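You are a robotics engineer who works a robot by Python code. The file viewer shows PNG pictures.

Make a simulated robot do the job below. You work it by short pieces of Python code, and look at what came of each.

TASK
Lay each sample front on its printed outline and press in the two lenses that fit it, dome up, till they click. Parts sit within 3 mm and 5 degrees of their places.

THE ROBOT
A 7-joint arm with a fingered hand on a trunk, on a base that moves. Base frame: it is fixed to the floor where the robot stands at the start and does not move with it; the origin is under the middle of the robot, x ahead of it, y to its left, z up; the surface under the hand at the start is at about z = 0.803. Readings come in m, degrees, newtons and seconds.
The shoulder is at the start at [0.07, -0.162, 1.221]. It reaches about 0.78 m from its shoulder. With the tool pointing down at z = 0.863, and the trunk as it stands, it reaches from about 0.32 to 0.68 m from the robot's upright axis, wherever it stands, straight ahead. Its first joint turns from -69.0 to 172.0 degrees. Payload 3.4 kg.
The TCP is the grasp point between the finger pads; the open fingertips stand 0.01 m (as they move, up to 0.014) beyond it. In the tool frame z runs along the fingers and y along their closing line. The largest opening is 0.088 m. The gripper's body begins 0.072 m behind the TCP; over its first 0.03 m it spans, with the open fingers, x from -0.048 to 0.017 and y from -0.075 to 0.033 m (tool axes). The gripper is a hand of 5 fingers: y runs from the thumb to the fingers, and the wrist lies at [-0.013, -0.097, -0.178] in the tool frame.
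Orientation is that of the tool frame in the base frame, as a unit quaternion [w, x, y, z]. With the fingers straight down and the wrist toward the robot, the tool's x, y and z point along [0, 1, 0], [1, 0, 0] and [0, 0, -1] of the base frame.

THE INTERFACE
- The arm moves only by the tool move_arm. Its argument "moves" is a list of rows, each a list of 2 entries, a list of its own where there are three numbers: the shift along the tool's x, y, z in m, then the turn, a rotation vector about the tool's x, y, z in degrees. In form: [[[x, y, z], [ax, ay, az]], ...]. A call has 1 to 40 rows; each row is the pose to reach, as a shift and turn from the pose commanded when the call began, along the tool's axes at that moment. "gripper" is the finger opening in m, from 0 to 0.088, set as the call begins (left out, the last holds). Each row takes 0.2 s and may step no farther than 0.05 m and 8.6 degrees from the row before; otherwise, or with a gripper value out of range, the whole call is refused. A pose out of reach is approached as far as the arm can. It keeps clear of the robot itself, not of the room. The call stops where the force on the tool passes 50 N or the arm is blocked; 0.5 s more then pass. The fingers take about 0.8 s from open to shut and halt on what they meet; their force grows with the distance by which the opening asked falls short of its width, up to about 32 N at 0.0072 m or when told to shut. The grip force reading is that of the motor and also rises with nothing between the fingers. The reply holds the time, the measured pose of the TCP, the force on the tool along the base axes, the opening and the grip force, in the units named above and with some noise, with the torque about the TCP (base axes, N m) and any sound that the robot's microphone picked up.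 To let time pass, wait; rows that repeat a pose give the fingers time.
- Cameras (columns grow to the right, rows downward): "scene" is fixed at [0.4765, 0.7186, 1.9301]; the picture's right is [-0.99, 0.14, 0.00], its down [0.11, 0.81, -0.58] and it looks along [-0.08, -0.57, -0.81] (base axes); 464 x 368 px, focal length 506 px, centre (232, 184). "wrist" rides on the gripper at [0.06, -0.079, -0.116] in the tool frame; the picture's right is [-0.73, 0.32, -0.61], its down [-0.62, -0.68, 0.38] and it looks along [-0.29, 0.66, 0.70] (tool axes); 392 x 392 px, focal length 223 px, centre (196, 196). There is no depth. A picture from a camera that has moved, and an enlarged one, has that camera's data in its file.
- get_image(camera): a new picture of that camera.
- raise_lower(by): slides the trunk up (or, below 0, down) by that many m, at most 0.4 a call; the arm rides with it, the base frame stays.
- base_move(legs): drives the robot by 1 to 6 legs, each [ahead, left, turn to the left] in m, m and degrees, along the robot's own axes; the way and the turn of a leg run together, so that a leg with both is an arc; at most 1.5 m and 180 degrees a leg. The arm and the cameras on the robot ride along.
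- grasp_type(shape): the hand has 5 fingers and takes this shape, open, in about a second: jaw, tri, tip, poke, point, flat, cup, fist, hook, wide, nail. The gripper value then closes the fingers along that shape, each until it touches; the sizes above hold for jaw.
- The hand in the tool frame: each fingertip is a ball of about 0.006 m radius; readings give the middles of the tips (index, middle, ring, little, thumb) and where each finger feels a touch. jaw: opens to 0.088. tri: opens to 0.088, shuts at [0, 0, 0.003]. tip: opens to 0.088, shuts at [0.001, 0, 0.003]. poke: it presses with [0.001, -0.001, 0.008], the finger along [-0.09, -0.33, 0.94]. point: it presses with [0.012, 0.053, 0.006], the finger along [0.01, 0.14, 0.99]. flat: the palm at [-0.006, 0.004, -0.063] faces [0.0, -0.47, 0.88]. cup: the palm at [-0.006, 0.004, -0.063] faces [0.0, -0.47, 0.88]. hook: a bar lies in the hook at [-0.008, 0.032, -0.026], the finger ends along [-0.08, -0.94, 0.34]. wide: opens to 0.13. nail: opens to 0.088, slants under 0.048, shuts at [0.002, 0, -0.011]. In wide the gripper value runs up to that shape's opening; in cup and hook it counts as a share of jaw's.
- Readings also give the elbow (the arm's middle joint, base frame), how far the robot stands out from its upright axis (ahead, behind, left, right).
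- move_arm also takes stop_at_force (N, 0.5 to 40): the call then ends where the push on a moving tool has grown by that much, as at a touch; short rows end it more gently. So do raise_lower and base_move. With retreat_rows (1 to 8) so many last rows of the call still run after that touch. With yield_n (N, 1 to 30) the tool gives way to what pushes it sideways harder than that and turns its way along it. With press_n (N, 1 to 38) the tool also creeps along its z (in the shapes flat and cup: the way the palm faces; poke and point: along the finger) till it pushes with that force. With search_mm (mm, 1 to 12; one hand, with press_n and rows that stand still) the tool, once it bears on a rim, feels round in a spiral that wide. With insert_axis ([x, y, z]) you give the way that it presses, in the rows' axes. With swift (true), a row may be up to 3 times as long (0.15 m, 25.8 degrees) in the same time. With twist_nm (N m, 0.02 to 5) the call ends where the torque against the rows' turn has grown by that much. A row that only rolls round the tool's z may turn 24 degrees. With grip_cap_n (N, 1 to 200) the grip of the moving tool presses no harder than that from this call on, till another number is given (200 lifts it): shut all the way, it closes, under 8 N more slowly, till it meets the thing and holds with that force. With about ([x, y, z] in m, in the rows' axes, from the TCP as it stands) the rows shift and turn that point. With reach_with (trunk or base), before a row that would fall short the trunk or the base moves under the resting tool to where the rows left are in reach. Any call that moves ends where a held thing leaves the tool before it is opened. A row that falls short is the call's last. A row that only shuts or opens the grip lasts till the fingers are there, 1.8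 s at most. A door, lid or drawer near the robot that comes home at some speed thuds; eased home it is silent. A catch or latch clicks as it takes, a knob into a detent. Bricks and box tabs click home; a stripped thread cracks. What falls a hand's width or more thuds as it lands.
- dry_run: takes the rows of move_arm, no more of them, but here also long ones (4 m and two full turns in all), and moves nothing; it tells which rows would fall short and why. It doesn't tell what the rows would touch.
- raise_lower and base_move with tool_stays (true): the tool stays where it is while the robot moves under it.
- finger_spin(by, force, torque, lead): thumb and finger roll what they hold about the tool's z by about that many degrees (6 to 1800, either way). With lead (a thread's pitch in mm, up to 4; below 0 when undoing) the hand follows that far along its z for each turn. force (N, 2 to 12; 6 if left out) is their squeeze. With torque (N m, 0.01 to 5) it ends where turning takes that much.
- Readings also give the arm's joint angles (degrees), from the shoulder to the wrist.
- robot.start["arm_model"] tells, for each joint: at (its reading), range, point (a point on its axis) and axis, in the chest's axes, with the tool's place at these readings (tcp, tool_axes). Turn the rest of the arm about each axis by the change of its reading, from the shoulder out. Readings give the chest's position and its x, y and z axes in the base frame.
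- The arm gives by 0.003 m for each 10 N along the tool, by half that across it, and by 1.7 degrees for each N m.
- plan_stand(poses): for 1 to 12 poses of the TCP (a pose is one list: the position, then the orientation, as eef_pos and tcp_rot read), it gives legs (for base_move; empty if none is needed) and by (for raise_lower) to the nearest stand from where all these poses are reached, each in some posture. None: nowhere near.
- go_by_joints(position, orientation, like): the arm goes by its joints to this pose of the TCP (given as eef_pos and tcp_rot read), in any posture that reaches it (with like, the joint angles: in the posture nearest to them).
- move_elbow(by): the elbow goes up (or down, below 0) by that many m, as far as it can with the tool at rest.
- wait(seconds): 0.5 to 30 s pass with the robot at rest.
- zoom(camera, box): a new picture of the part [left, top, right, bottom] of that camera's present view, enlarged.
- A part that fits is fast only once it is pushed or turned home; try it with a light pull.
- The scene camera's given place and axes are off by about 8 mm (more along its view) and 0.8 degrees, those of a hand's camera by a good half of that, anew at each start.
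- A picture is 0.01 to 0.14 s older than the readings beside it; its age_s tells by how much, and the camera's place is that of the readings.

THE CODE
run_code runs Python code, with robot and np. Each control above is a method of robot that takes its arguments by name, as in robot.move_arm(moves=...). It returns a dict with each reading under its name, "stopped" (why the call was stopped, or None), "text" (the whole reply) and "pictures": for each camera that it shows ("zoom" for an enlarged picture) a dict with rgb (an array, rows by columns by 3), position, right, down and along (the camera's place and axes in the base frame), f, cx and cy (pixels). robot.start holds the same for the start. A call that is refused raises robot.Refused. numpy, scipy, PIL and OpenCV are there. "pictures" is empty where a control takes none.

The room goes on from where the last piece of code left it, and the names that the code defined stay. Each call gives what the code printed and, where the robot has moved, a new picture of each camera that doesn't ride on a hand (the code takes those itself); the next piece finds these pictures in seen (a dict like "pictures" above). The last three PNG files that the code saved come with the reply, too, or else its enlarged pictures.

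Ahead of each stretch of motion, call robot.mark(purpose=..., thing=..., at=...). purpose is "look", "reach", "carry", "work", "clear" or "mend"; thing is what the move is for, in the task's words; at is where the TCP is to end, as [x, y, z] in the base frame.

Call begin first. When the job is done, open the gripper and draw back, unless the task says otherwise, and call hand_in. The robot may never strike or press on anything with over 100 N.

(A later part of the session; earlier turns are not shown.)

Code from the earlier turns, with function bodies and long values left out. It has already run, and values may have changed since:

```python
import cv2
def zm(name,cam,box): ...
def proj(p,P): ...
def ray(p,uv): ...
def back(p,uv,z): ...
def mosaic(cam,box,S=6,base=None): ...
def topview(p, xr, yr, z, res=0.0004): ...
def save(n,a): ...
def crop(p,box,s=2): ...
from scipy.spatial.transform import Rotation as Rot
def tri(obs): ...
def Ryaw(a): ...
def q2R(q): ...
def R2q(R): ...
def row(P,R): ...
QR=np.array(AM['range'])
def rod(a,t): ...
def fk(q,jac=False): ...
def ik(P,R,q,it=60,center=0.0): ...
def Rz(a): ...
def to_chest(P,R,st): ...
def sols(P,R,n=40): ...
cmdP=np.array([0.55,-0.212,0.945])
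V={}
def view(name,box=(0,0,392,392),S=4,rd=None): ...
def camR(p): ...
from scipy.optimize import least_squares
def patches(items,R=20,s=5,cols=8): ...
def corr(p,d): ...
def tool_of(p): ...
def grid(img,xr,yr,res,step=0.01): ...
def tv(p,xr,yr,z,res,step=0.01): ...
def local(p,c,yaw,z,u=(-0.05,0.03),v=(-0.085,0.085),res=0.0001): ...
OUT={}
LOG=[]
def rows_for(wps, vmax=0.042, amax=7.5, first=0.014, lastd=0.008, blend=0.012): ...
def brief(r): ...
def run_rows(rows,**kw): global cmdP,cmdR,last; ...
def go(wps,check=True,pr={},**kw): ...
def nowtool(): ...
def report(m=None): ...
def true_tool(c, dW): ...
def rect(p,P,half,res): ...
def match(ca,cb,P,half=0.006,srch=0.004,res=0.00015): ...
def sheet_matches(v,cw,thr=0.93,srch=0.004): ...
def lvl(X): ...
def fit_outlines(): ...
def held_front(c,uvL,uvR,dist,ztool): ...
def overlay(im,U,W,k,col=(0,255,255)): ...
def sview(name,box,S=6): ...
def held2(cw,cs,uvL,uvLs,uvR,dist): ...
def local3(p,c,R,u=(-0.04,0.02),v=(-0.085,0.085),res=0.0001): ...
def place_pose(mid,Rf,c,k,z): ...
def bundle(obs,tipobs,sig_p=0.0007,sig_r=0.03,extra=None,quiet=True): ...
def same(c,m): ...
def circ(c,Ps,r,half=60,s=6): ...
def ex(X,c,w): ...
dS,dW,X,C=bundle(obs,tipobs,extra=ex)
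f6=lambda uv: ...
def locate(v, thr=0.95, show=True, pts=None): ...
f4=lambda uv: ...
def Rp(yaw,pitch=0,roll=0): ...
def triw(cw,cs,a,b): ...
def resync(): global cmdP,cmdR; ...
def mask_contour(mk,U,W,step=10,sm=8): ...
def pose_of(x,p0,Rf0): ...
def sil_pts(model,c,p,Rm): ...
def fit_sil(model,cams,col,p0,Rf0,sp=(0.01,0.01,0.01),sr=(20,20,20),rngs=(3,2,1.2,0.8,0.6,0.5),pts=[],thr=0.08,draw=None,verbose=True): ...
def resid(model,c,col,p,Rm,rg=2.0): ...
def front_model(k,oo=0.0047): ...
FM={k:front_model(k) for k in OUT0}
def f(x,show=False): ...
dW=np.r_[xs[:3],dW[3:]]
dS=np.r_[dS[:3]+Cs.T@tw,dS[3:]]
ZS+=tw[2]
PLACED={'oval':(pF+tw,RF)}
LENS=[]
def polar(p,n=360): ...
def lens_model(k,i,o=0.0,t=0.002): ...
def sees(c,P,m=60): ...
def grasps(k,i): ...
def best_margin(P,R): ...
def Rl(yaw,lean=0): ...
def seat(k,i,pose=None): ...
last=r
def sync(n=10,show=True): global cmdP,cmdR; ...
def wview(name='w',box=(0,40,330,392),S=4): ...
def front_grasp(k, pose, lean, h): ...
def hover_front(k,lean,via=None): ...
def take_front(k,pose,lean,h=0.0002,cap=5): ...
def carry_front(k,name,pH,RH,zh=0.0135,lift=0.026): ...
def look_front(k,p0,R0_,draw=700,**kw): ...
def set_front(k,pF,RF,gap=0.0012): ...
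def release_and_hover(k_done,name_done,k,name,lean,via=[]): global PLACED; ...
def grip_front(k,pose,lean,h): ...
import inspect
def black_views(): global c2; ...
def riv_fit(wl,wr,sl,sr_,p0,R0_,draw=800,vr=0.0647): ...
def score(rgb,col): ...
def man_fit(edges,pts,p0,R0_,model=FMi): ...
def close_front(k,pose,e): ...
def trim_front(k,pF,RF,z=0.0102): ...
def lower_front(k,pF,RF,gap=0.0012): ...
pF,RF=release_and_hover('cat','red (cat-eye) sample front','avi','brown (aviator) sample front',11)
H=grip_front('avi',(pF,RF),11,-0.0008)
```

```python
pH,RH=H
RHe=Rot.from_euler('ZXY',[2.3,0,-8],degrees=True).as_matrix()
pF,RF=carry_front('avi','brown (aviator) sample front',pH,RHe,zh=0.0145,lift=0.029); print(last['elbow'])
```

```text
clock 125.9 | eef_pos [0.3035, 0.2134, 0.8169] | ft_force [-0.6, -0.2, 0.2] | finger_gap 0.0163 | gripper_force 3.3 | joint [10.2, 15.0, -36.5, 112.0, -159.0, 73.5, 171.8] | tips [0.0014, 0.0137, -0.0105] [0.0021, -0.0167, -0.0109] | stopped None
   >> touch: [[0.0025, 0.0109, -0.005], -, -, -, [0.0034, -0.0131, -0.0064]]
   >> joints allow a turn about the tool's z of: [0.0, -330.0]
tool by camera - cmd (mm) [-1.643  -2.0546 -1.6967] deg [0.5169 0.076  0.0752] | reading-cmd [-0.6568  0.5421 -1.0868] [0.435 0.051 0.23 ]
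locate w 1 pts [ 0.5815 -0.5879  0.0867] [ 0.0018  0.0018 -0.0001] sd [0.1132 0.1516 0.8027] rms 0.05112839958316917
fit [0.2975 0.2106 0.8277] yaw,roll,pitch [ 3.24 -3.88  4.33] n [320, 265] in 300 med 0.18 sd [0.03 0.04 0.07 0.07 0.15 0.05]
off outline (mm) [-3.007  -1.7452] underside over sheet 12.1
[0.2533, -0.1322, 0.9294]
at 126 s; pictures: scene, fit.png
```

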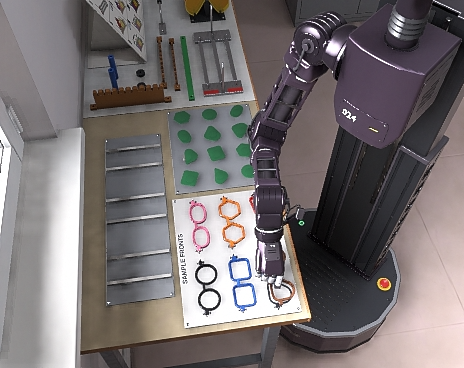

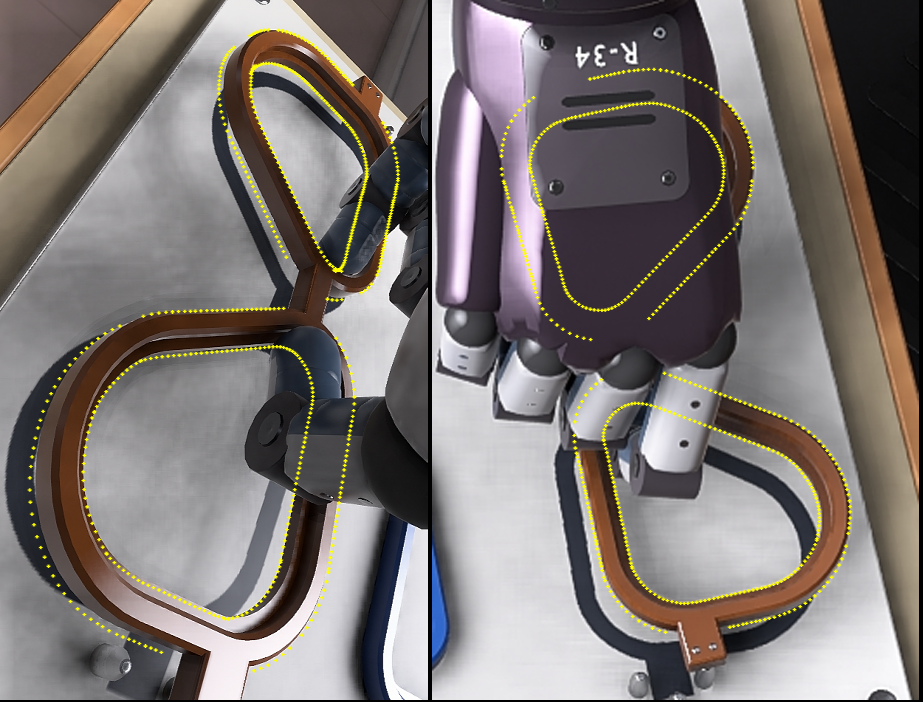

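```python
def tab_views(k,p,Rm,v=0.07):
    ims=[]
    for nm,sg,hw in (('wr',-1,36),('wl',1,22)):
        uv=proj(C['w'],p+Rm@[0,sg*v,0]-[0,0,0.006])/4+[0,40]; b=[int(uv[0]-hw),min(int(uv[1]-hw),392-2*hw)]
        m=mosaic('wrist',[b[0],b[1],b[0]+2*hw,b[1]+2*hw],S=6); V[nm]=m; C[nm]=corr(m,dW)
        ims.append(cv2.resize(m['rgb'],(600,600),interpolation=cv2.INTER_CUBIC))
    uv=proj(corr(robot.start['pictures']['scene'],dS),p+Rm@[0,v,0]-[0,0,0.006]); sview('sl',(int(uv[0]-10),int(uv[1]-10),int(uv[0]+10),int(uv[1]+10)))
    ims.append(cv2.resize(V['sl']['rgb'],(600,600),interpolation=cv2.INTER_CUBIC)); save('a',np.hstack(ims))
    print([V[n]['rgb'].shape for n in ('wr','wl','sl')])
tab_views('avi',pF,RF)
print(QR)
P1,R1=place_pose(pF,RF,C['w'],'avi',ZS+0.0068+0.011); print(robot.dry_run(moves=[row(P1,R1)])['text'])
```

```text
[(432, 432, 3), (264, 264, 3), (120, 120, 3)]
[[ -66.  170.]
 [ -23.  147.]
 [-147.  147.]
 [   2.  144.]
 [-164.  164.]
 [ -81.   81.]
 [-172.  172.]]
every row is in reach
fingertips at the last pose, as now bent (base frame): [[0.306, 0.228, 0.828], [0.309, 0.209, 0.863], [0.322, 0.205, 0.87], [0.331, 0.203, 0.877], [0.303, 0.198, 0.827]]
at 126 s; pictures: scene, a.png
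```

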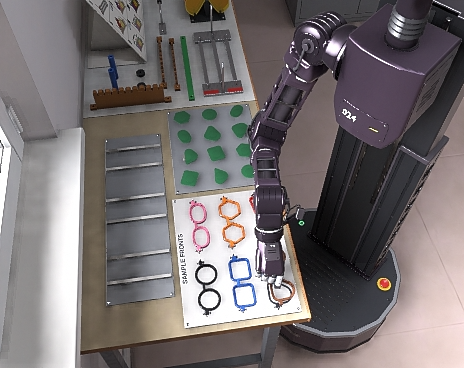

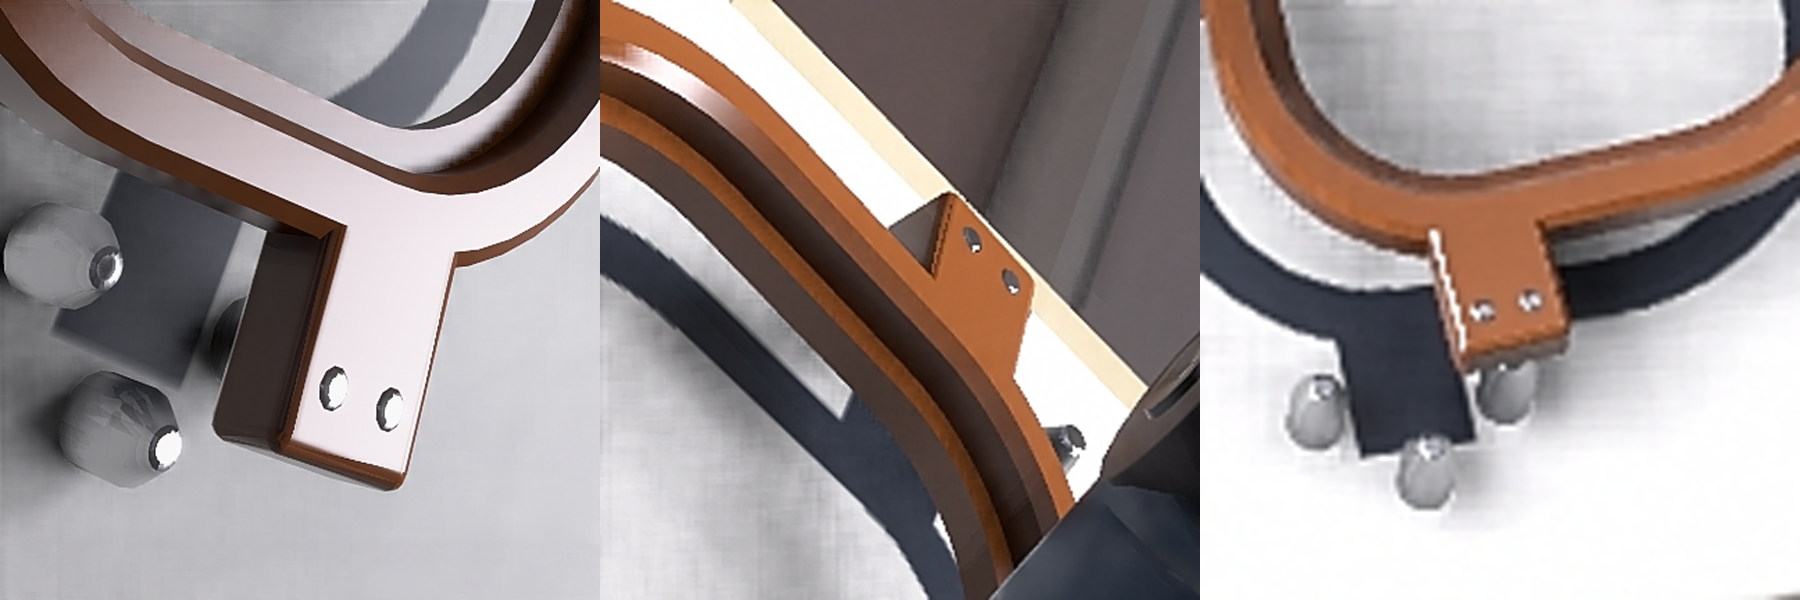

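```python
def px(nm,x,y):
    i={'wr':0,'wl':1,'sl':2}[nm]; return np.array([x-600*i,y])*V[nm]['rgb'].shape[0]/600
c0,yw=OUT['avi']; loc=lambda P:Rz(yw).T@(P-np.r_[c0,ZS])
for nm,x,y in (('sl',1323,388),('sl',1432,447),('wr',105,266),('wr',167,448),('wl',1070,440)): print(nm,loc(back(C[nm],px(nm,x,y),ZS+0.008)))
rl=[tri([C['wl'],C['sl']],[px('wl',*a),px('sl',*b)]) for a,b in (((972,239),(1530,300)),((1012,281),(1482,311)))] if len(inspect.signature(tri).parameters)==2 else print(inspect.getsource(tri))
print(rl)
```

```text
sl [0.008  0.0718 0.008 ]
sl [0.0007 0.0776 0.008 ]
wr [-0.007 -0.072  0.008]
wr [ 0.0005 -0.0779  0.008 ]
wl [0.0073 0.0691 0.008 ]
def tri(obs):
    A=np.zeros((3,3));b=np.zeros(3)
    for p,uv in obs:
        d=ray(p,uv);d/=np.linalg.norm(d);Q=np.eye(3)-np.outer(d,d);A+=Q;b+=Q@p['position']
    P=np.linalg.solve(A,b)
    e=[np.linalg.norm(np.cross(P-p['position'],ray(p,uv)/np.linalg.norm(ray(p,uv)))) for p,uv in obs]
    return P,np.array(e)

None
at 126 s; pictures: none, as the robot has not moved
```

```python
def tab_fit(k,pins,rivs,p0,R0_):
    c0,yw=OUT[k]
    def f(x):
        p,Rm=pose_of(x[:6],p0,R0_); cam=lambda nm:C[nm] if nm=='sl' else corr(V[nm],dW+np.r_[x[6:9],0,0,0]); r=[]
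        for nm,L,xy in pins: r+=list((proj(cam(nm),np.r_[c0,ZS]+Rz(yw)@L)-px(nm,*xy))/1.5)
        for nm,L,xy in rivs: r+=list((proj(cam(nm),p+Rm@(np.array(L)+[0,np.sign(L[1])*x[9],0]))-px(nm,*xy))/(0.5 if nm=='sl' else 1))
        return np.r_[r,x[6:9]/0.0008,x[9]/0.0007,x[4]/np.radians(2)]
    s=least_squares(f,np.zeros(10),x_scale=[1e-3]*3+[0.02]*3+[1e-3]*4); p,Rm=pose_of(s.x[:6],p0,R0_)
    print(p,Rot.from_matrix(Rm).as_euler('ZXY',degrees=True),'cam',s.x[6:9]*1e3,'dv',s.x[9]*1e3,np.round(s.fun,1),'sd',np.sqrt(np.diag(np.linalg.inv(s.jac.T@s.jac)))[:6]*[1e3,1e3,1e3,57,57,57])
    C['w']=corr(V['w'],dW+np.r_[s.x[6:9],0,0,0]); return p,Rm
vr=0.0715
pF,RF=tab_fit('avi',[('wr',[-0.0072,-0.0718,0.008],(105,266)),('wr',[0.0003,-0.0777,0.008],(167,448)),('wl',[0.0078,0.0718,0.008],(1070,440))],
  [('wr',[-0.0021,-vr,0],(334,387)),('wr',[0.0021,-vr,0],(390,409)),('wl',[-0.0021,vr,0],(972,239)),('wl',[0.0021,vr,0],(1012,281)),('sl',[-0.0021,vr,0],(1530,300)),('sl',[0.0021,vr,0],(1482,311))],pF,RF)
_=fit_sil(FM['avi'],[C['w'],C['s1']],'avi',pF,RF,draw=700,rngs=(1,0.7,0.5),sp=(1e-4,)*3,sr=(0.1,0.1,0.1))
```

```text
[0.299  0.2107 0.8257] [ 4.0614 -2.1794  5.7119] cam [ 0.2749 -0.9549 -0.9604] dv 0.05529969548177456 [-0.5  0.2 -1.3 -0.7  2.3 -1.4 -1.   0.7  1.  -0.7  0.1 -0.4  0.7  1.7  2.1 -0.2 -0.   0.6  0.3 -1.2 -1.2  0.1  0.7] sd [0.8375 0.0968 1.1751 0.9575 1.3754 0.7101]
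fit [0.2987 0.2108 0.826 ] yaw,roll,pitch [ 4.41 -2.03  5.74] n [258, 234] in 157 med 0.34 sd [0.06 0.05 0.06 0.07 0.09 0.07]
at 126 s; pictures: fit.png
```

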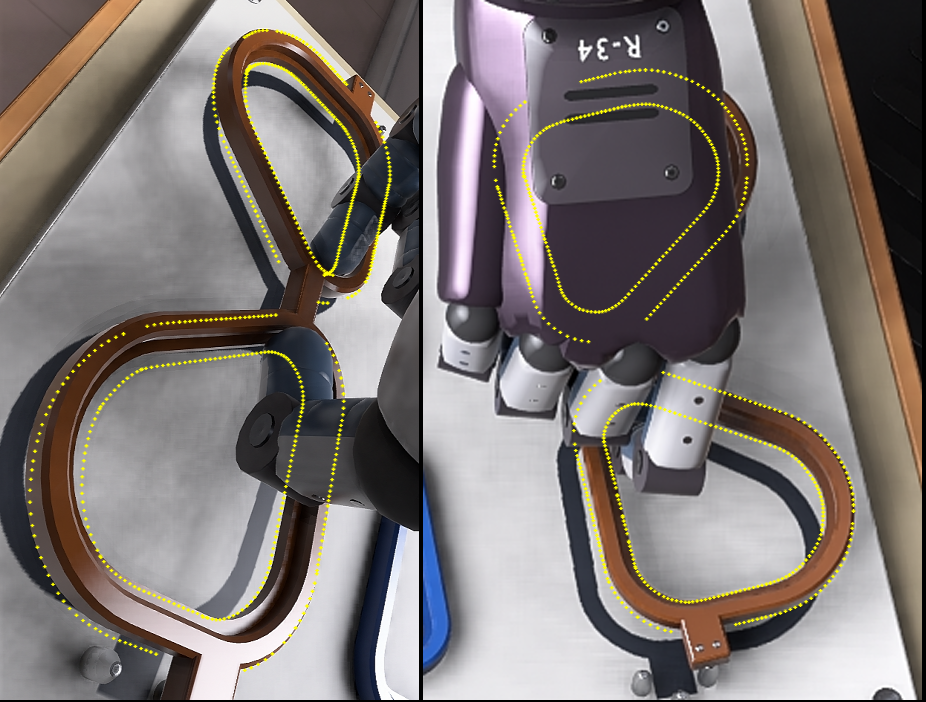

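```python
for nm in ('wr','wl'):
    for k_ in ('position','right','down','along'): C[nm][k_]=C['w'][k_]
pts=[(C[nm],L,px(nm,*xy)) for nm,L,xy in [('wr',[-0.0021,-vr,0],(334,387)),('wr',[0.0021,-vr,0],(390,409)),('wl',[-0.0021,vr,0],(972,239)),('wl',[0.0021,vr,0],(1012,281)),('sl',[-0.0021,vr,0],(1530,300)),('sl',[0.0021,vr,0],(1482,311))]]
pF,RF=fit_sil(FM['avi'],[C['w'],C['s1']],'avi',pF+[-0.001,0,0.001],RF,draw=700,rngs=(3,2,1.2,0.8,0.5),pts=pts)
print([np.round(proj(c,RF@np.array(L)+pF)-uv,1) for c,L,uv in pts])
P,R=true_tool(C['w'],dW); print(P-cmdP)
```

```text
fit [0.2974 0.2105 0.8278] yaw,roll,pitch [ 2.99 -3.73  5.73] n [380, 267] in 280 med 0.26 sd [0.04 0.03 0.07 0.06 0.16 0.05]
[array([-1.7, -1.1]), array([ 1.6, -0.3]), array([-0.5, -1.2]), array([0. , 1.3]), array([ 1.6, -1.1]), array([ 0.5, -0.9])]
[-0.0024 -0.0019 -0.0005]
at 126 s; pictures: fit.png
```

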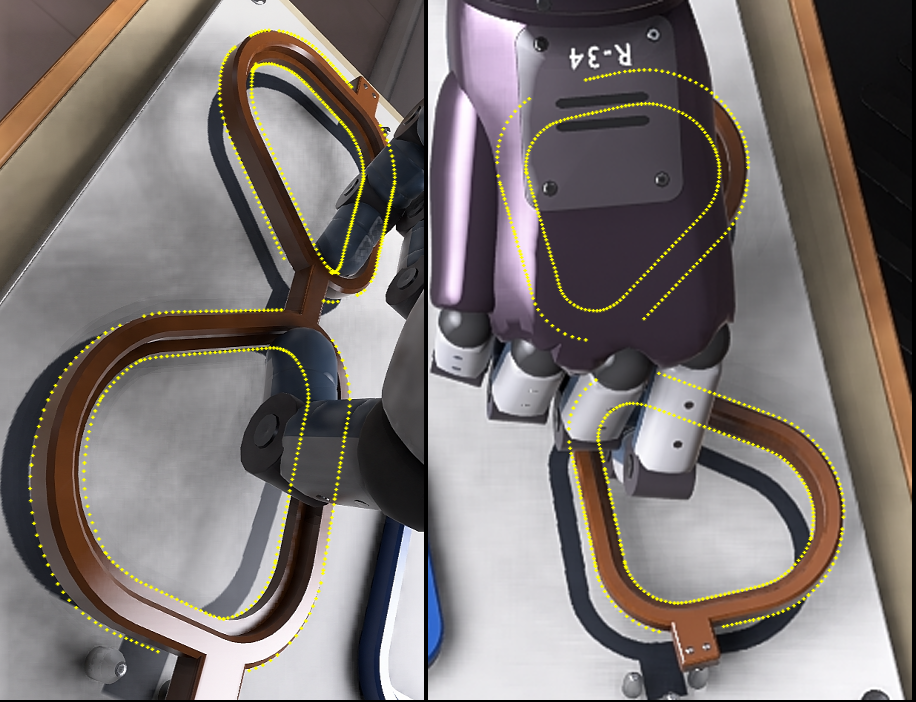

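```python
RFe=Rot.from_euler('ZXY',[3.0,-3.7,3.0],degrees=True).as_matrix()
P1,R1=place_pose(pF,RFe,C['w'],'avi',ZS+0.0068+0.0115); P1=P1+(P-cmdP)*0.5
rows=[row(cmdP*0.6+P1*0.4+[0,0,0.0005],R1),row(P1,R1)]
print(robot.dry_run(moves=rows+[row(P1-[0,0,0.011],R1)])['text'].split('\n')[0])
run_rows(rows); report()
wview(); locate('w'); tab_views('avi',np.r_[OUT['avi'][0],0.827],np.eye(3))
pF,RF=look_front('avi',np.r_[OUT['avi'][0],0.827],Rz(0.2))
```

```text
every row is in reach
clock 127.3 | eef_pos [0.3079, 0.2147, 0.8166] | ft_force [0.4, 0.0, -0.3] | finger_gap 0.0163 | gripper_force 3.3 | joint [7.4, 14.8, -35.9, 113.2, -163.8, 69.0, 173.0] | tips [0.0014, 0.0137, -0.0105] [0.0021, -0.0167, -0.0109] | stopped None
   >> touch: [[0.0032, 0.0094, -0.0045], -, -, -, [0.003, -0.013, -0.0049]]
   >> joints allow a turn about the tool's z of: [0.0, -320.0]
tool by camera - cmd (mm) [ 1.3284 -1.2046  0.3941] deg [0.2576 0.3436 0.0026] | reading-cmd [ 1.241   0.5284 -0.6825] [0.1432 0.4533 0.102 ]
locate w 1 pts [-1.4755 -1.1134  0.0347] [ 0.0024 -0.0026  0.0005] sd [0.1208 0.15   0.7995] rms 0.07174077208988842
[(432, 432, 3), (264, 264, 3), (120, 120, 3)]
locate w 1 pts [-1.4774 -1.1163  0.0347] [ 0.0024 -0.0026  0.0005] sd [0.1208 0.15   0.7995] rms 0.0717810576790305
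fit [0.3009 0.2125 0.8275] yaw,roll,pitch [ 0.35 -0.22  1.01] n [368, 255] in 320 med 0.19 sd [0.04 0.04 0.07 0.06 0.16 0.05]
off outline (mm) [0.3817 0.151 ] underside over sheet 11.9
at 127 s; pictures: scene, a.png, fit.png
```

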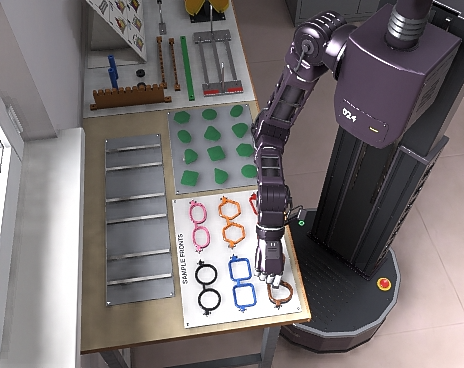

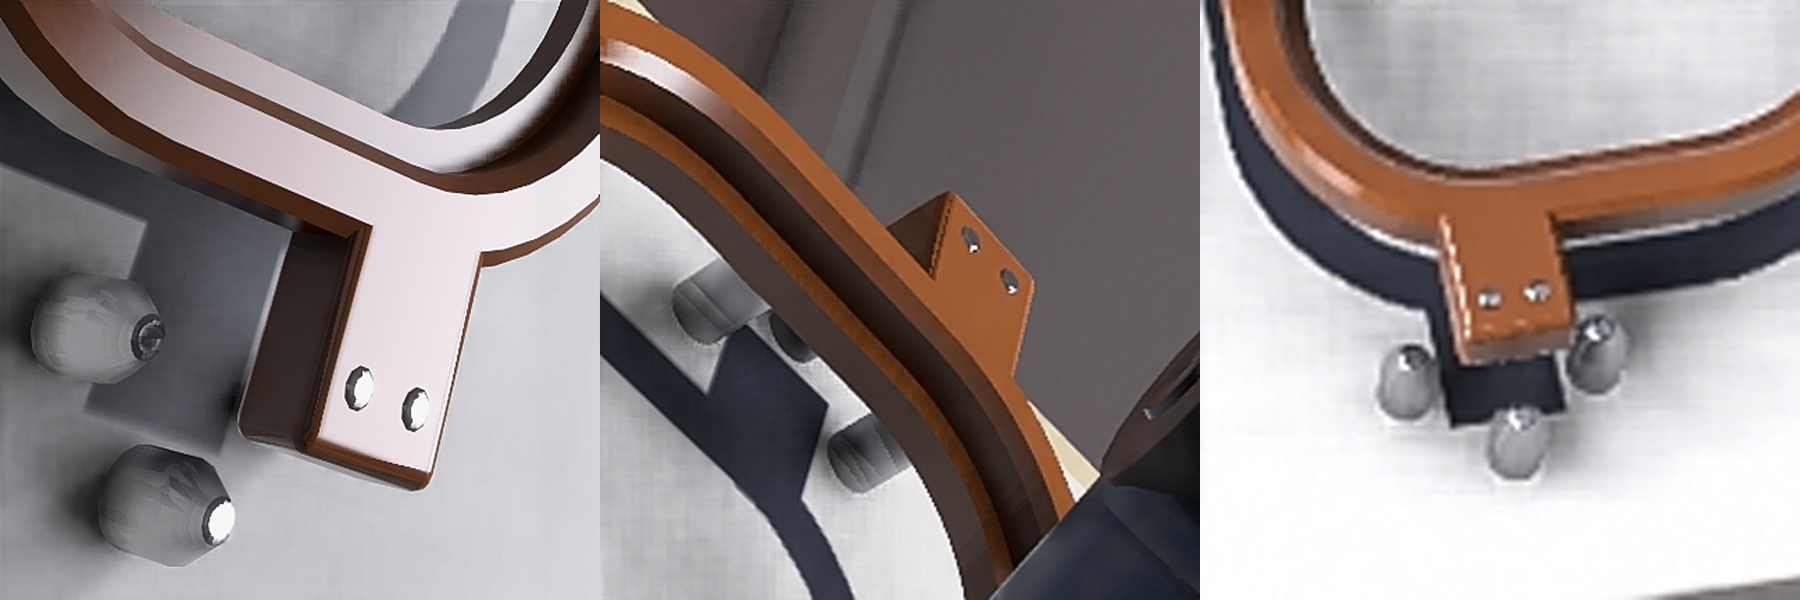

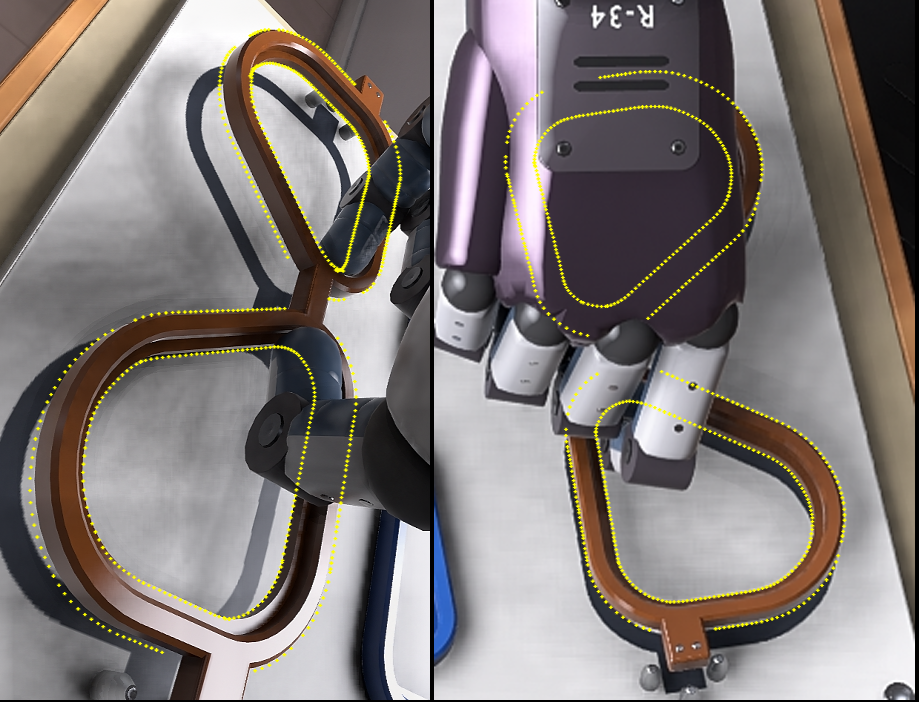

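```python
pF,RF=lower_front('avi',pF,Rot.from_euler('ZXY',[0.3,0,0],degrees=True).as_matrix(),gap=0.001); tab_views('avi',pF,RF)
```

```text
clock 128.2 | eef_pos [0.3072, 0.2146, 0.806] | ft_force [-0.3, 0.1, -0.4] | finger_gap 0.0163 | gripper_force 2.7 | joint [6.7, 14.6, -36.0, 111.4, -164.2, 66.9, 172.4] | tips [0.0014, 0.0137, -0.0105] [0.0021, -0.0167, -0.0109] | stopped None
   >> touch: [[0.0036, 0.0102, -0.0052], -, -, -, [0.0032, -0.0118, -0.005]]
   >> joints allow a turn about the tool's z of: [0.0, -320.0]
locate w 0 pts [0. 0. 0.] [0. 0. 0.] sd [0.8 0.8 0.8] rms None
fit [0.3006 0.2126 0.817 ] yaw,roll,pitch [ 0.83 -0.55  0.94] n [349, 252] in 310 med 0.19 sd [0.05 0.05 0.09 0.09 0.18 0.08]
off outline (mm) [0.0441 0.3137] underside over sheet 1.4
[(432, 432, 3), (264, 264, 3), (120, 120, 3)]
at 128 s; pictures: scene, fit.png, a.png
```

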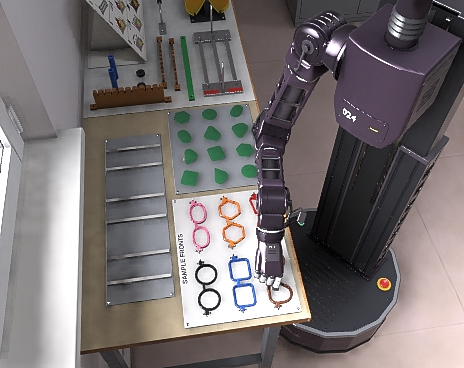

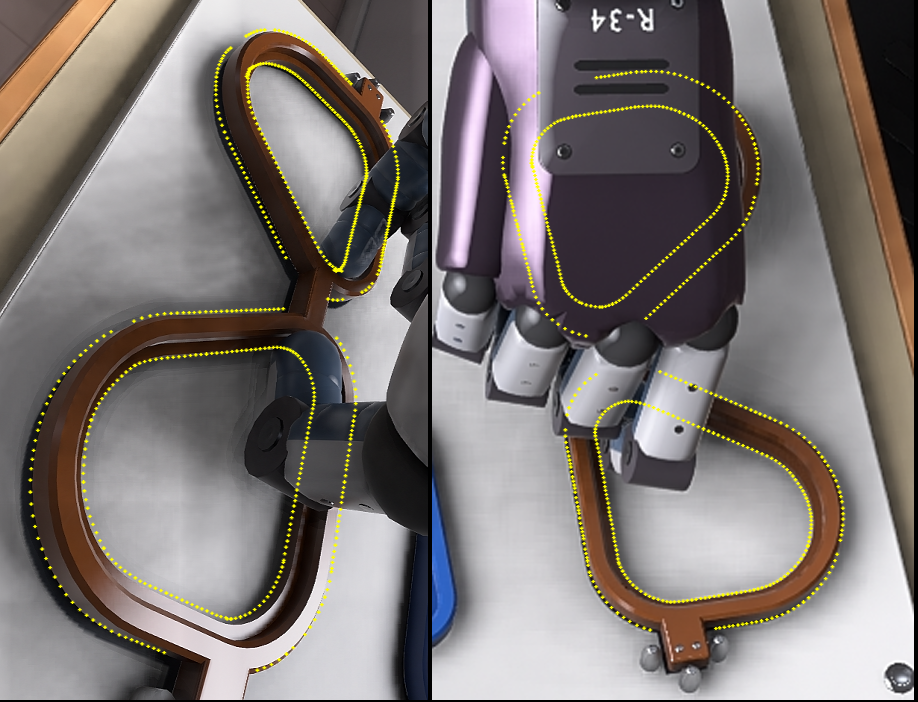

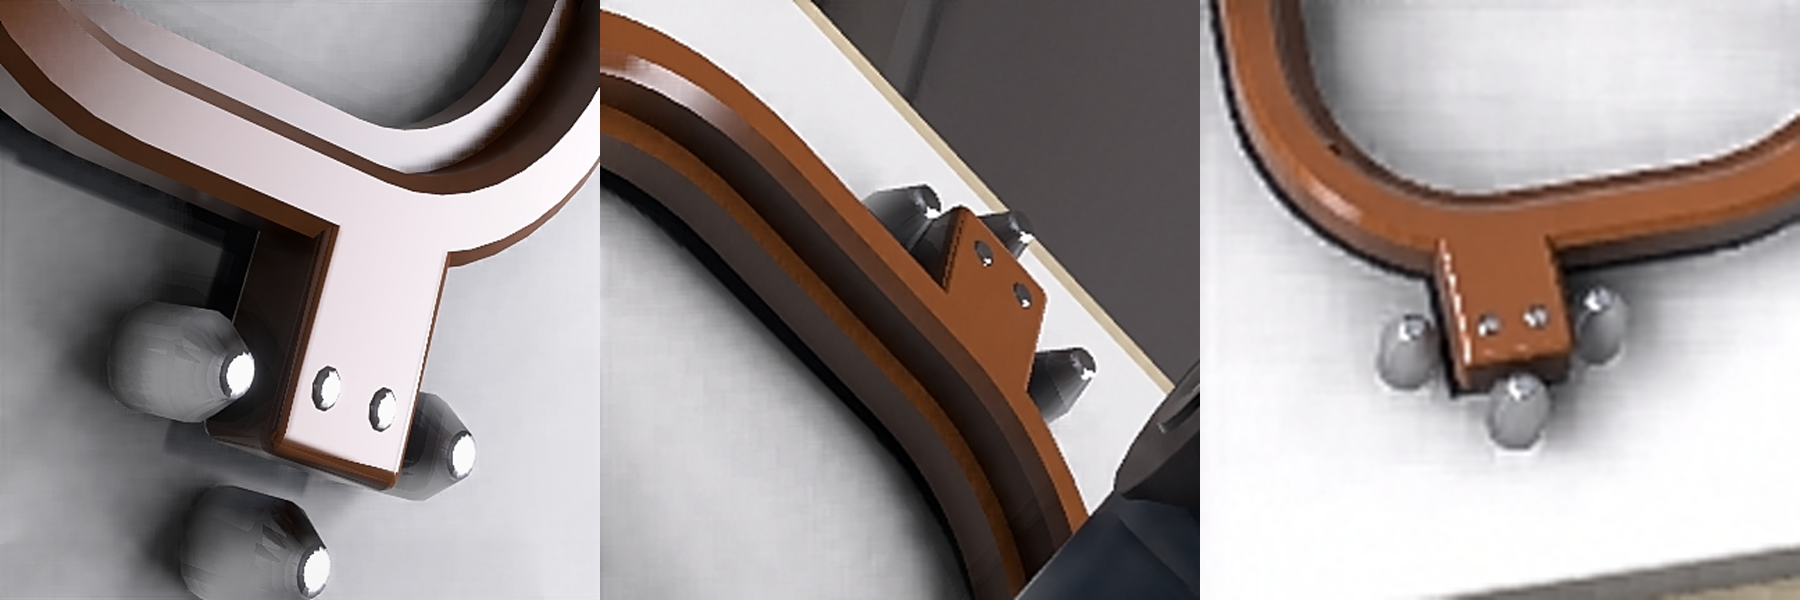

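```python
def tipzoom(name='a',box=(180,185,246,275),g=0.6):
    m=mosaic('wrist',list(box),S=6); c=corr(m,dW); im=cv2.resize((255*(m['rgb']/255.)**g).astype(np.uint8),None,fx=2,fy=2,interpolation=cv2.INTER_CUBIC)
    P,R=true_tool(c,dW); im2=im.copy()
    for i in (0,4):
        Q=P+R@np.array(last['fingertips'][i]); uv=proj(c,Q)*2; r=2*c['f']*0.006/((Q-c['position'])@c['along'])
        cv2.circle(im2,(int(uv[0]),int(uv[1])),int(r),(255,255,0),1,cv2.LINE_AA)
        t=last.get('touch')
        if t and isinstance(t[i],list): uv=proj(c,P+R@np.array(t[i]))*2; cv2.circle(im2,(int(uv[0]),int(uv[1])),4,(255,0,0),-1)
    save(name,np.hstack([im,im2]))
tipzoom()
```

```text
at 128 s; pictures: a.png
```

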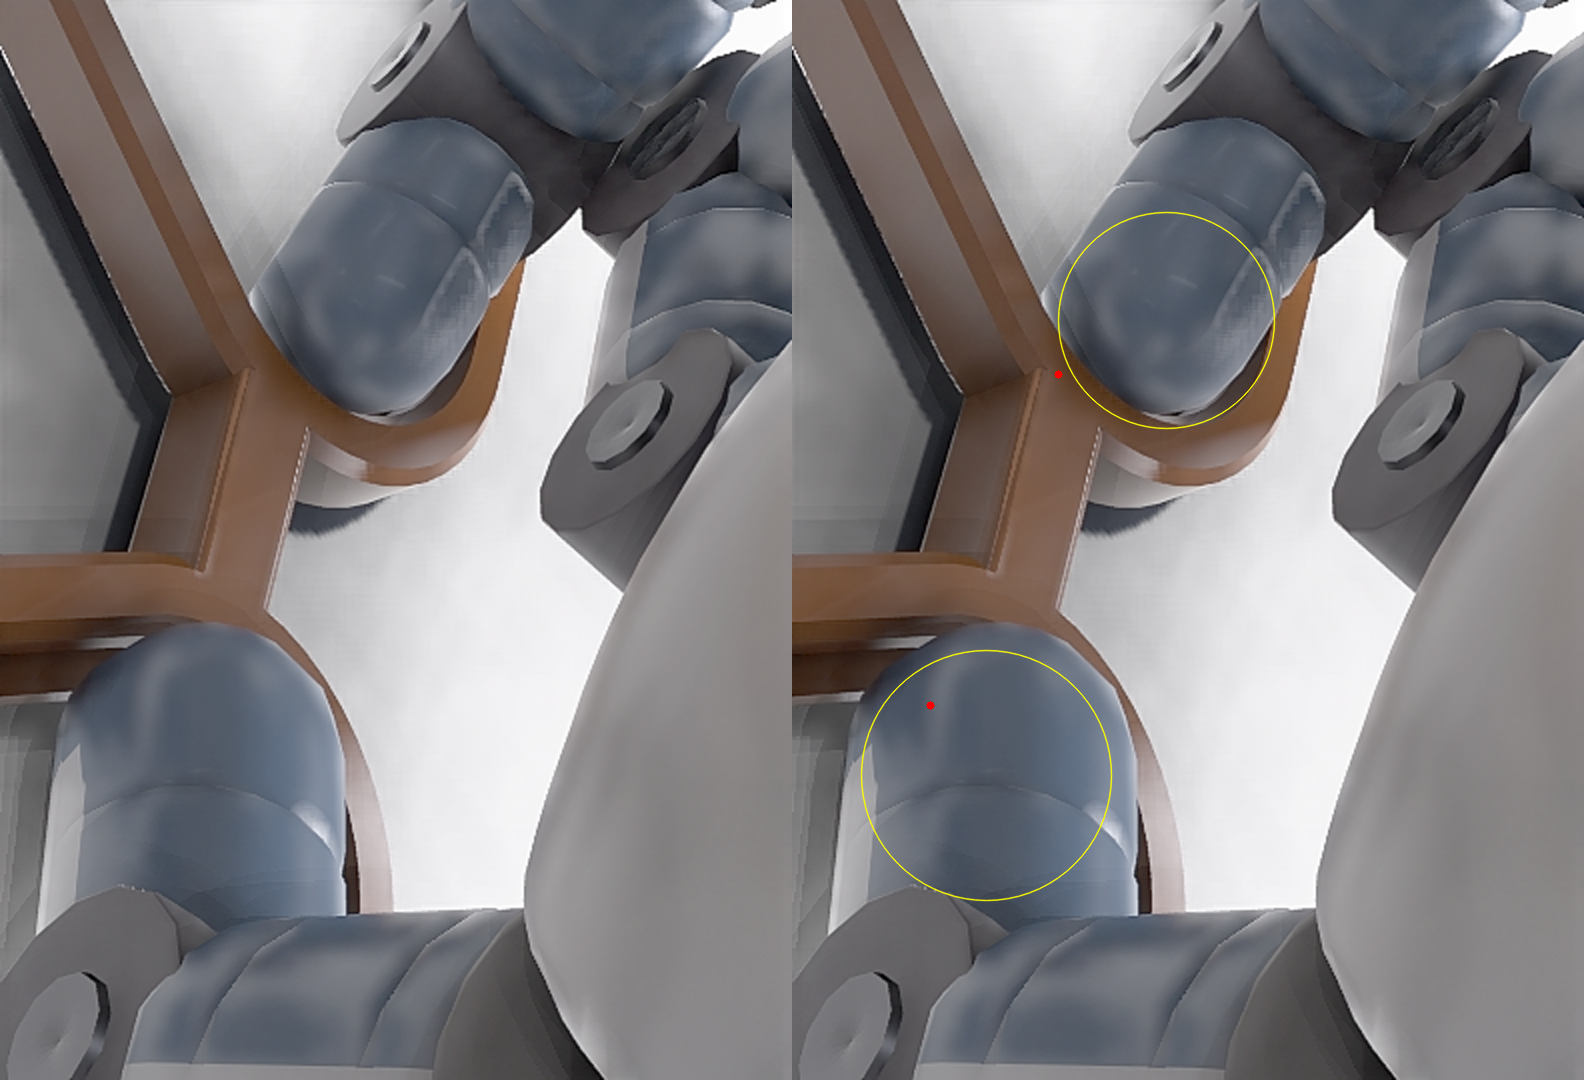

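```python
import time
P,R=true_tool(C['w'],dW); m=mosaic('wrist',[180,185,246,275],S=6); c=corr(m,dW)
for uv in ((395,55),(55,1040)):
    d=R.T@ray(c,np.array(uv)/2); o=R.T@(c['position']-P)
    for x in (0.008,0.010): print('joint hub',o+d*(x-o[0])/d[0])
print({j:(v['k'],v['i']) if isinstance(v,dict) else v[:2] for j,v in (LENS.items() if isinstance(LENS,dict) else enumerate(LENS))}); print(LENS[0])
for k in OUT: print(k,[np.round(seat(k,i,PLACED.get(k))[0],4) for i in (0,1)])
```

```text
joint hub [ 0.008   0.0278 -0.0135]
joint hub [ 0.01    0.0236 -0.0173]
joint hub [ 0.008  -0.0352 -0.0184]
joint hub [ 0.01   -0.0369 -0.022 ]
{0: ('hex', 1), 1: ('square', 0), 2: ('oval', 0), 3: ('cat', 0), 4: ('avi', 0), 5: ('square', 1), 6: ('round', 0), 7: ('cat', 1), 8: ('avi', 1), 9: ('hex', 1), 10: ('round', 0), 11: ('oval', 0)}
{'c': array([ 0.4676, -0.3266]), 'k': 'hex', 'i': 1, 'yaw': np.float64(-19.78017085539752), 'p': array([ 0.4674, -0.3307,  0.8168]), 'R': array([[ 0.941 ,  0.3384,  0.    ],
       [-0.3384,  0.941 , -0.    ],
       [-0.    ,  0.    ,  1.    ]])}
round [array([0.4556, 0.2447, 0.8151]), array([0.4557, 0.1807, 0.8151])]
oval [array([0.4565, 0.0775, 0.8151]), array([0.4569, 0.0065, 0.8151])]
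square [array([0.3731, 0.2465, 0.8151]), array([0.3732, 0.1795, 0.8151])]
hex [array([0.3737, 0.0779, 0.8151]), array([0.3739, 0.0069, 0.8151])]
avi [array([0.292 , 0.2506, 0.8151]), array([0.2923, 0.174 , 0.8151])]
cat [array([0.2943, 0.0786, 0.8151]), array([0.2946, 0.0068, 0.8151])]
at 128 s; pictures: 2191_zoom.png, 2192_zoom.png, 2193_zoom.png
```

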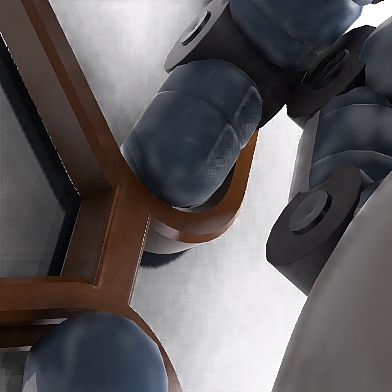

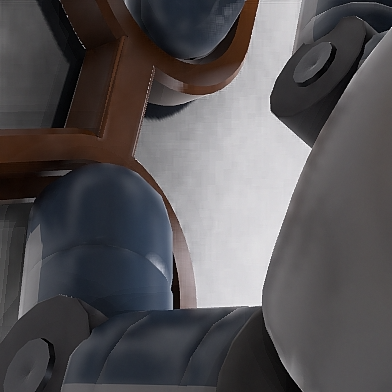

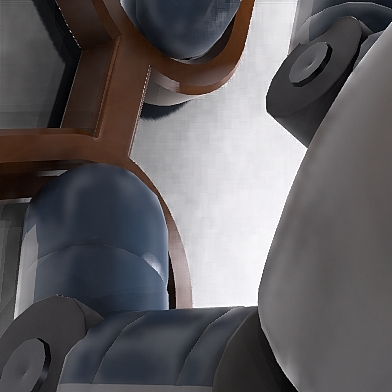

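```python
JOBS={ # lens: (k,i,[alpha options])
 2:('oval',1,[-8.5,8.5]),11:('oval',0,[-8.5,8.5]),1:('square',0,[0,90]),5:('square',1,[0,90]),0:('hex',1,[0,60]),9:('hex',0,[0,60]),
 6:('round',1,[0,30,60]),10:('round',0,[0,30,60]),3:('cat',0,[105]),7:('cat',1,[8,74]),4:('avi',0,[58,-2,25]),8:('avi',1,[0,50,124])}
def ev(st,show=False):
    tot=[]
    for j,(k,i,al) in JOBS.items():
        o=[]
        for a in al:
            m1=best_margin(*to_chest(np.r_[LENS[j]['p'][:2],0.815],Ryaw(a+LENS[j]['yaw']),st))[0]
            m2=best_margin(*to_chest(np.r_[seat(k,i)[0][:2],0.815],Ryaw(a),st))[0]
            o.append((a,round(m1),round(m2)))
        tot.append(max(min(x[1:])-(0 if n==0 or k in('round','oval') else 3) for n,x in enumerate(o)))
        if show: print('  ',j,k,i,o)
    return tot
t0=time.time(); res=[]
for bx in (-0.14,-0.07,0):
    for by in (0.03,0.11):
        for h in (0,20):
            for dz in (0,0.08):
                if time.time()-t0>100: break
                t=ev((bx,by,h,dz)); res.append((min(t),np.mean(t),(bx,by,h,dz)))
for r in sorted(res,reverse=True)[:12]: print(r)
print(len(res),time.time()-t0)
save('a',np.zeros((8,8,3),np.uint8))
```

```text
(19, np.float64(27.0), (0, 0.03, 20, 0.08))
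(12, np.float64(24.916666666666668), (-0.07, 0.03, 20, 0))
(9, np.float64(22.0), (0, 0.11, 0, 0))
(7, np.float64(20.916666666666668), (0, 0.03, 20, 0))
(7, np.float64(18.5), (0, 0.03, 0, 0))
(5, np.float64(22.0), (0, 0.11, 20, 0.08))
(-1, np.float64(17.166666666666668), (0, 0.03, 0, 0.08))
(-4, np.float64(21.75), (-0.07, 0.11, 20, 0))
(-8, np.float64(17.5), (0, 0.11, 20, 0))
(-99, np.float64(19.416666666666668), (-0.14, 0.03, 20, 0))
(-99, np.float64(18.666666666666668), (-0.07, 0.11, 20, 0.08))
(-99, np.float64(17.916666666666668), (-0.07, 0.03, 20, 0.08))
24 63.836443185806274
at 128 s; pictures: a.png
```

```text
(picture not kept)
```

```python
for st in [(0,0.03,20,0.08),(-0.04,0.05,20,0.05),(-0.03,0.0,25,0.07),(0,0.08,15,0.06),(-0.0016,-0.047,38.9,0.08)]:
    print(st); t=ev(st,True); print(min(t),np.mean(t))
```

```text
(0, 0.03, 20, 0.08)
   2 oval 1 [(-8.5, 53, 12), (8.5, 24, 21)]
   11 oval 0 [(-8.5, 19, 12), (8.5, 20, 19)]
   1 square 0 [(0, 16, 6), (90, 53, 31)]
   5 square 1 [(0, 33, 5), (90, 35, 40)]
   0 hex 1 [(0, 50, 13), (60, 43, 34)]
   9 hex 0 [(0, 26, 0), (60, 39, 36)]
   6 round 1 [(0, 26, 18), (30, -15, 30), (60, 46, 39)]
   10 round 0 [(0, 20, 14), (30, 23, 24), (60, 28, 29)]
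   3 cat 0 [(105, 22, 36)]
   7 cat 1 [(8, 18, 14), (74, 39, 26)]
   4 avi 0 [(58, 28, 23), (-2, 26, -4), (25, 38, 6)]
   8 avi 1 [(0, 33, -2), (50, 50, 18), (124, 28, 38)]
19 27.0
(-0.04, 0.05, 20, 0.05)
   2 oval 1 [(-8.5, 58, 18), (8.5, 59, 26)]
   11 oval 0 [(-8.5, 19, 17), (8.5, 20, 24)]
   1 square 0 [(0, 22, 13), (90, 45, 37)]
   5 square 1 [(0, 34, 8), (90, 31, 44)]
   0 hex 1 [(0, 56, 8), (60, 33, 35)]
   9 hex 0 [(0, 24, 6), (60, 41, 36)]
   6 round 1 [(0, 23, 22), (30, -37, 34), (60, 39, 43)]
   10 round 0 [(0, 17, 18), (30, 21, 31), (60, 28, 35)]
   3 cat 0 [(105, 13, 35)]
   7 cat 1 [(8, 16, 13), (74, 41, 25)]
   4 avi 0 [(58, -3, 27), (-2, 28, 2), (25, 40, 10)]
   8 avi 1 [(0, 28, -5), (50, 53, 21), (124, 22, 42)]
7 24.916666666666668
(-0.03, 0.0, 25, 0.07)
   2 oval 1 [(-8.5, 52, 15), (8.5, 58, 24)]
   11 oval 0 [(-8.5, 18, 16), (8.5, 19, 23)]
   1 square 0 [(0, 18, 9), (90, 52, 33)]
   5 square 1 [(0, 32, 10), (90, 37, 42)]
   0 hex 1 [(0, 48, 8), (60, 45, 35)]
   9 hex 0 [(0, 23, 4), (60, 37, 39)]
   6 round 1 [(0, 26, 22), (30, -11, 33), (60, 48, 41)]
   10 round 0 [(0, 17, 16), (30, 21, 26), (60, 27, 31)]
   3 cat 0 [(105, 19, 38)]
   7 cat 1 [(8, 13, 14), (74, 39, 27)]
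   4 avi 0 [(58, 33, 26), (-2, 20, 0), (25, 36, 10)]
   8 avi 1 [(0, 32, -2), (50, 47, 20), (124, 29, 40)]
19 28.0
(0, 0.08, 15, 0.06)
   2 oval 1 [(-8.5, 57, 14), (8.5, 59, 24)]
   11 oval 0 [(-8.5, 19, 12), (8.5, 16, 20)]
   1 square 0 [(0, 20, 7), (90, 46, 35)]
   5 square 1 [(0, 34, 2), (90, 32, 42)]
   0 hex 1 [(0, 57, 12), (60, 32, 32)]
   9 hex 0 [(0, 26, 6), (60, 42, 32)]
   6 round 1 [(0, 22, 17), (30, 57, 30), (60, 36, 42)]
   10 round 0 [(0, 17, 15), (30, 22, 29), (60, 29, 34)]
   3 cat 0 [(105, 15, 31)]
   7 cat 1 [(8, 21, 16), (74, 40, 24)]
   4 avi 0 [(58, -8, 23), (-2, 31, -5), (25, 41, 3)]
   8 avi 1 [(0, 23, -3), (50, 53, 18), (124, 21, 42)]
0 23.166666666666668
(-0.0016, -0.047, 38.9, 0.08)
   2 oval 1 [(-8.5, 32, 8), (8.5, 20, 14)]
   11 oval 0 [(-8.5, 2, 10), (8.5, 6, 15)]
   1 square 0 [(0, 10, 12), (90, 49, 39)]
   5 square 1 [(0, 26, 7), (90, 50, 44)]
   0 hex 1 [(0, 19, 4), (60, -21, 30)]
   9 hex 0 [(0, 18, 3), (60, 32, 34)]
   6 round 1 [(0, 8, 18), (30, 1, 26), (60, -8, 44)]
   10 round 0 [(0, 12, 21), (30, 19, 29), (60, 23, 39)]
   3 cat 0 [(105, 29, 33)]
   7 cat 1 [(8, 8, 11), (74, 32, 23)]
   4 avi 0 [(58, 24, 24), (-2, 15, 4), (25, 26, 10)]
   8 avi 1 [(0, 20, -3), (50, 23, 15), (124, 25, 42)]
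4 21.333333333333332
at 128 s; pictures: none, as the robot has not moved
```

```python
ST=(-0.03,0.0,25,0.07)
PLAN={2:('oval',1,8.5),11:('oval',0,8.5),1:('square',0,0),5:('square',1,0),7:('cat',1,8),3:('cat',0,105),0:('hex',1,60),9:('hex',0,60),6:('round',1,60),10:('round',0,60),4:('avi',0,58),8:('avi',1,124)}
for j,(k,i,a) in PLAN.items():
    for P,yw in ((LENS[j]['p'],a+LENS[j]['yaw']),(seat(k,i)[0],a)):
        m,q,e=best_margin(*to_chest(np.r_[P[:2],0.815],Ryaw(yw),ST)); print(j,k,np.round(P[:2],2),round(yw),round(m),np.round(q),np.round(e,2))
print([ (r['clock'],r['joint angles']) for r,_,_,_ in LOG[:14]])
```

```text
2 oval [ 0.47 -0.26] 29 58 [ -1.  77. -50.  86.  19.  -4.  61.] [ 0.09 -0.46 -0.09]
2 oval [0.46 0.01] 8 24 [  75.   38. -138.  101.   11.  -57.  132.] [ 0.31 -0.34 -0.09]
11 oval [ 0.3  -0.33] -25 19 [-34.  85. -50. 112. -23. -56. 153.] [ 0.06 -0.46 -0.05]
11 oval [0.46 0.08] 8 23 [  76.   25. -138.   95.   21.  -58.  133.] [ 0.34 -0.27 -0.09]
1 square [ 0.47 -0.11] -20 18 [  74.   49. -138.  102.   19.  -63.  145.] [ 0.27 -0.38 -0.08]
1 square [0.37 0.25] 0 9 [  74.   -9. -138.   74.   48.  -66.  139.] [ 0.36 -0.09 -0.1 ]
5 square [ 0.38 -0.18] 12 32 [-30.  64. -20. 112.  -3. -39.  78.] [ 0.02 -0.43 -0.14]
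5 square [0.37 0.18] 0 10 [  75.    2. -138.   90.   39.  -71.  146.] [ 0.36 -0.15 -0.1 ]
7 cat [ 0.38 -0.1 ] -6 13 [-18.  40. -20. 117.  -7. -68.  72.] [ 0.02 -0.35 -0.24]
7 cat [0.29 0.01] 8 14 [-26.  13. -20. 122. -23. -66.  46.] [-0.04 -0.22 -0.28]
3 cat [ 0.46 -0.18] 115 19 [  51.   62. -100.   58.  145.  -58. -126.] [ 0.2  -0.42 -0.11]
3 cat [0.29 0.08] 105 38 [  62.   44. -120.  106.   44.  -16.    7.] [ 0.27 -0.36 -0.12]
0 hex [ 0.47 -0.33] 40 45 [  35.   79. -100.   65.   28.   25.   53.] [ 0.11 -0.46 -0.07]
0 hex [0.37 0.01] 60 35 [  8.  53. -50. 109.  29. -37.  18.] [ 0.12 -0.39 -0.2 ]
9 hex [ 0.3  -0.18] 75 37 [  6.  83. -75. 107.  39.   6.   4.] [ 0.08 -0.46 -0.06]
9 hex [0.37 0.08] 60 39 [ 30.  47. -75. 105.  19. -40.  40.] [ 0.19 -0.37 -0.2 ]
6 round [ 0.39 -0.33] 60 48 [-16.  82. -50.  73.  11.  33.  44.] [ 0.07 -0.46 -0.06]
6 round [0.46 0.18] 60 41 [  68.   25. -120.   78.   26.  -23.   70.] [ 0.33 -0.27 -0.12]
10 round [ 0.3  -0.11] 60 27 [  30.   76. -100.  117.  -30.  -24.   87.] [ 0.12 -0.45 -0.09]
10 round [0.46 0.24] 60 31 [  68.   13. -120.   65.   38.  -22.   63.] [ 0.35 -0.21 -0.13]
4 avi [ 0.39 -0.25] 33 33 [-17.  84. -50.  98. -62. -15. 139.] [ 0.07 -0.46 -0.06]
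4 avi [0.29 0.25] 58 26 [  62.   11. -120.   94.   12.  -53.   91.] [ 0.34 -0.19 -0.15]
8 avi [ 0.3  -0.26] 142 29 [  39.   79. -100.   86.  128.  -52. -142.] [ 0.12 -0.46 -0.07]
8 avi [0.29 0.17] 124 40 [  67.   24. -120.   89.   98.  -21.  -48.] [ 0.33 -0.26 -0.13]
[(6.4, [54.5, 43.9, -72.4, 85.1, 37.5, -53.3, 50.9]), (7.8, [51.9, 41.1, -72.7, 79.2, 35.5, -48.8, 50.4]), (9.3, [51.9, 41.2, -72.7, 79.3, 35.5, -48.9, 50.4]), (12.4, [69.4, 15.7, -109.2, 101.5, 26.1, -76.7, 104.0]), (13.8, [68.9, 13.7, -114.0, 100.4, 19.1, -77.3, 113.6]), (15.2, [69.0, 13.7, -113.9, 100.4, 19.3, -77.2, 113.5]), (16.6, [69.4, 14.2, -113.6, 102.0, 19.3, -78.5, 113.6]), (18.2, [69.8, 13.4, -112.3, 97.2, 24.8, -74.2, 108.8]), (19.8, [70.0, 13.4, -113.2, 99.7, 24.4, -75.9, 110.7]), (20.9, [69.7, 13.4, -113.2, 100.4, 24.0, -76.7, 111.1]), (21.9, [73.4, 12.5, -116.4, 101.6, 26.3, -75.9, 114.0]), (23.3, [78.5, 7.5, -120.6, 100.8, 35.3, -81.2, 127.3]), (26.6, [82.6, 3.8, -132.1, 105.4, 39.1, -80.8, 142.8]), (28.0, [82.6, 3.8, -132.0, 105.4, 39.1, -80.7, 142.7])]
at 128 s; pictures: none, as the robot has not moved
```

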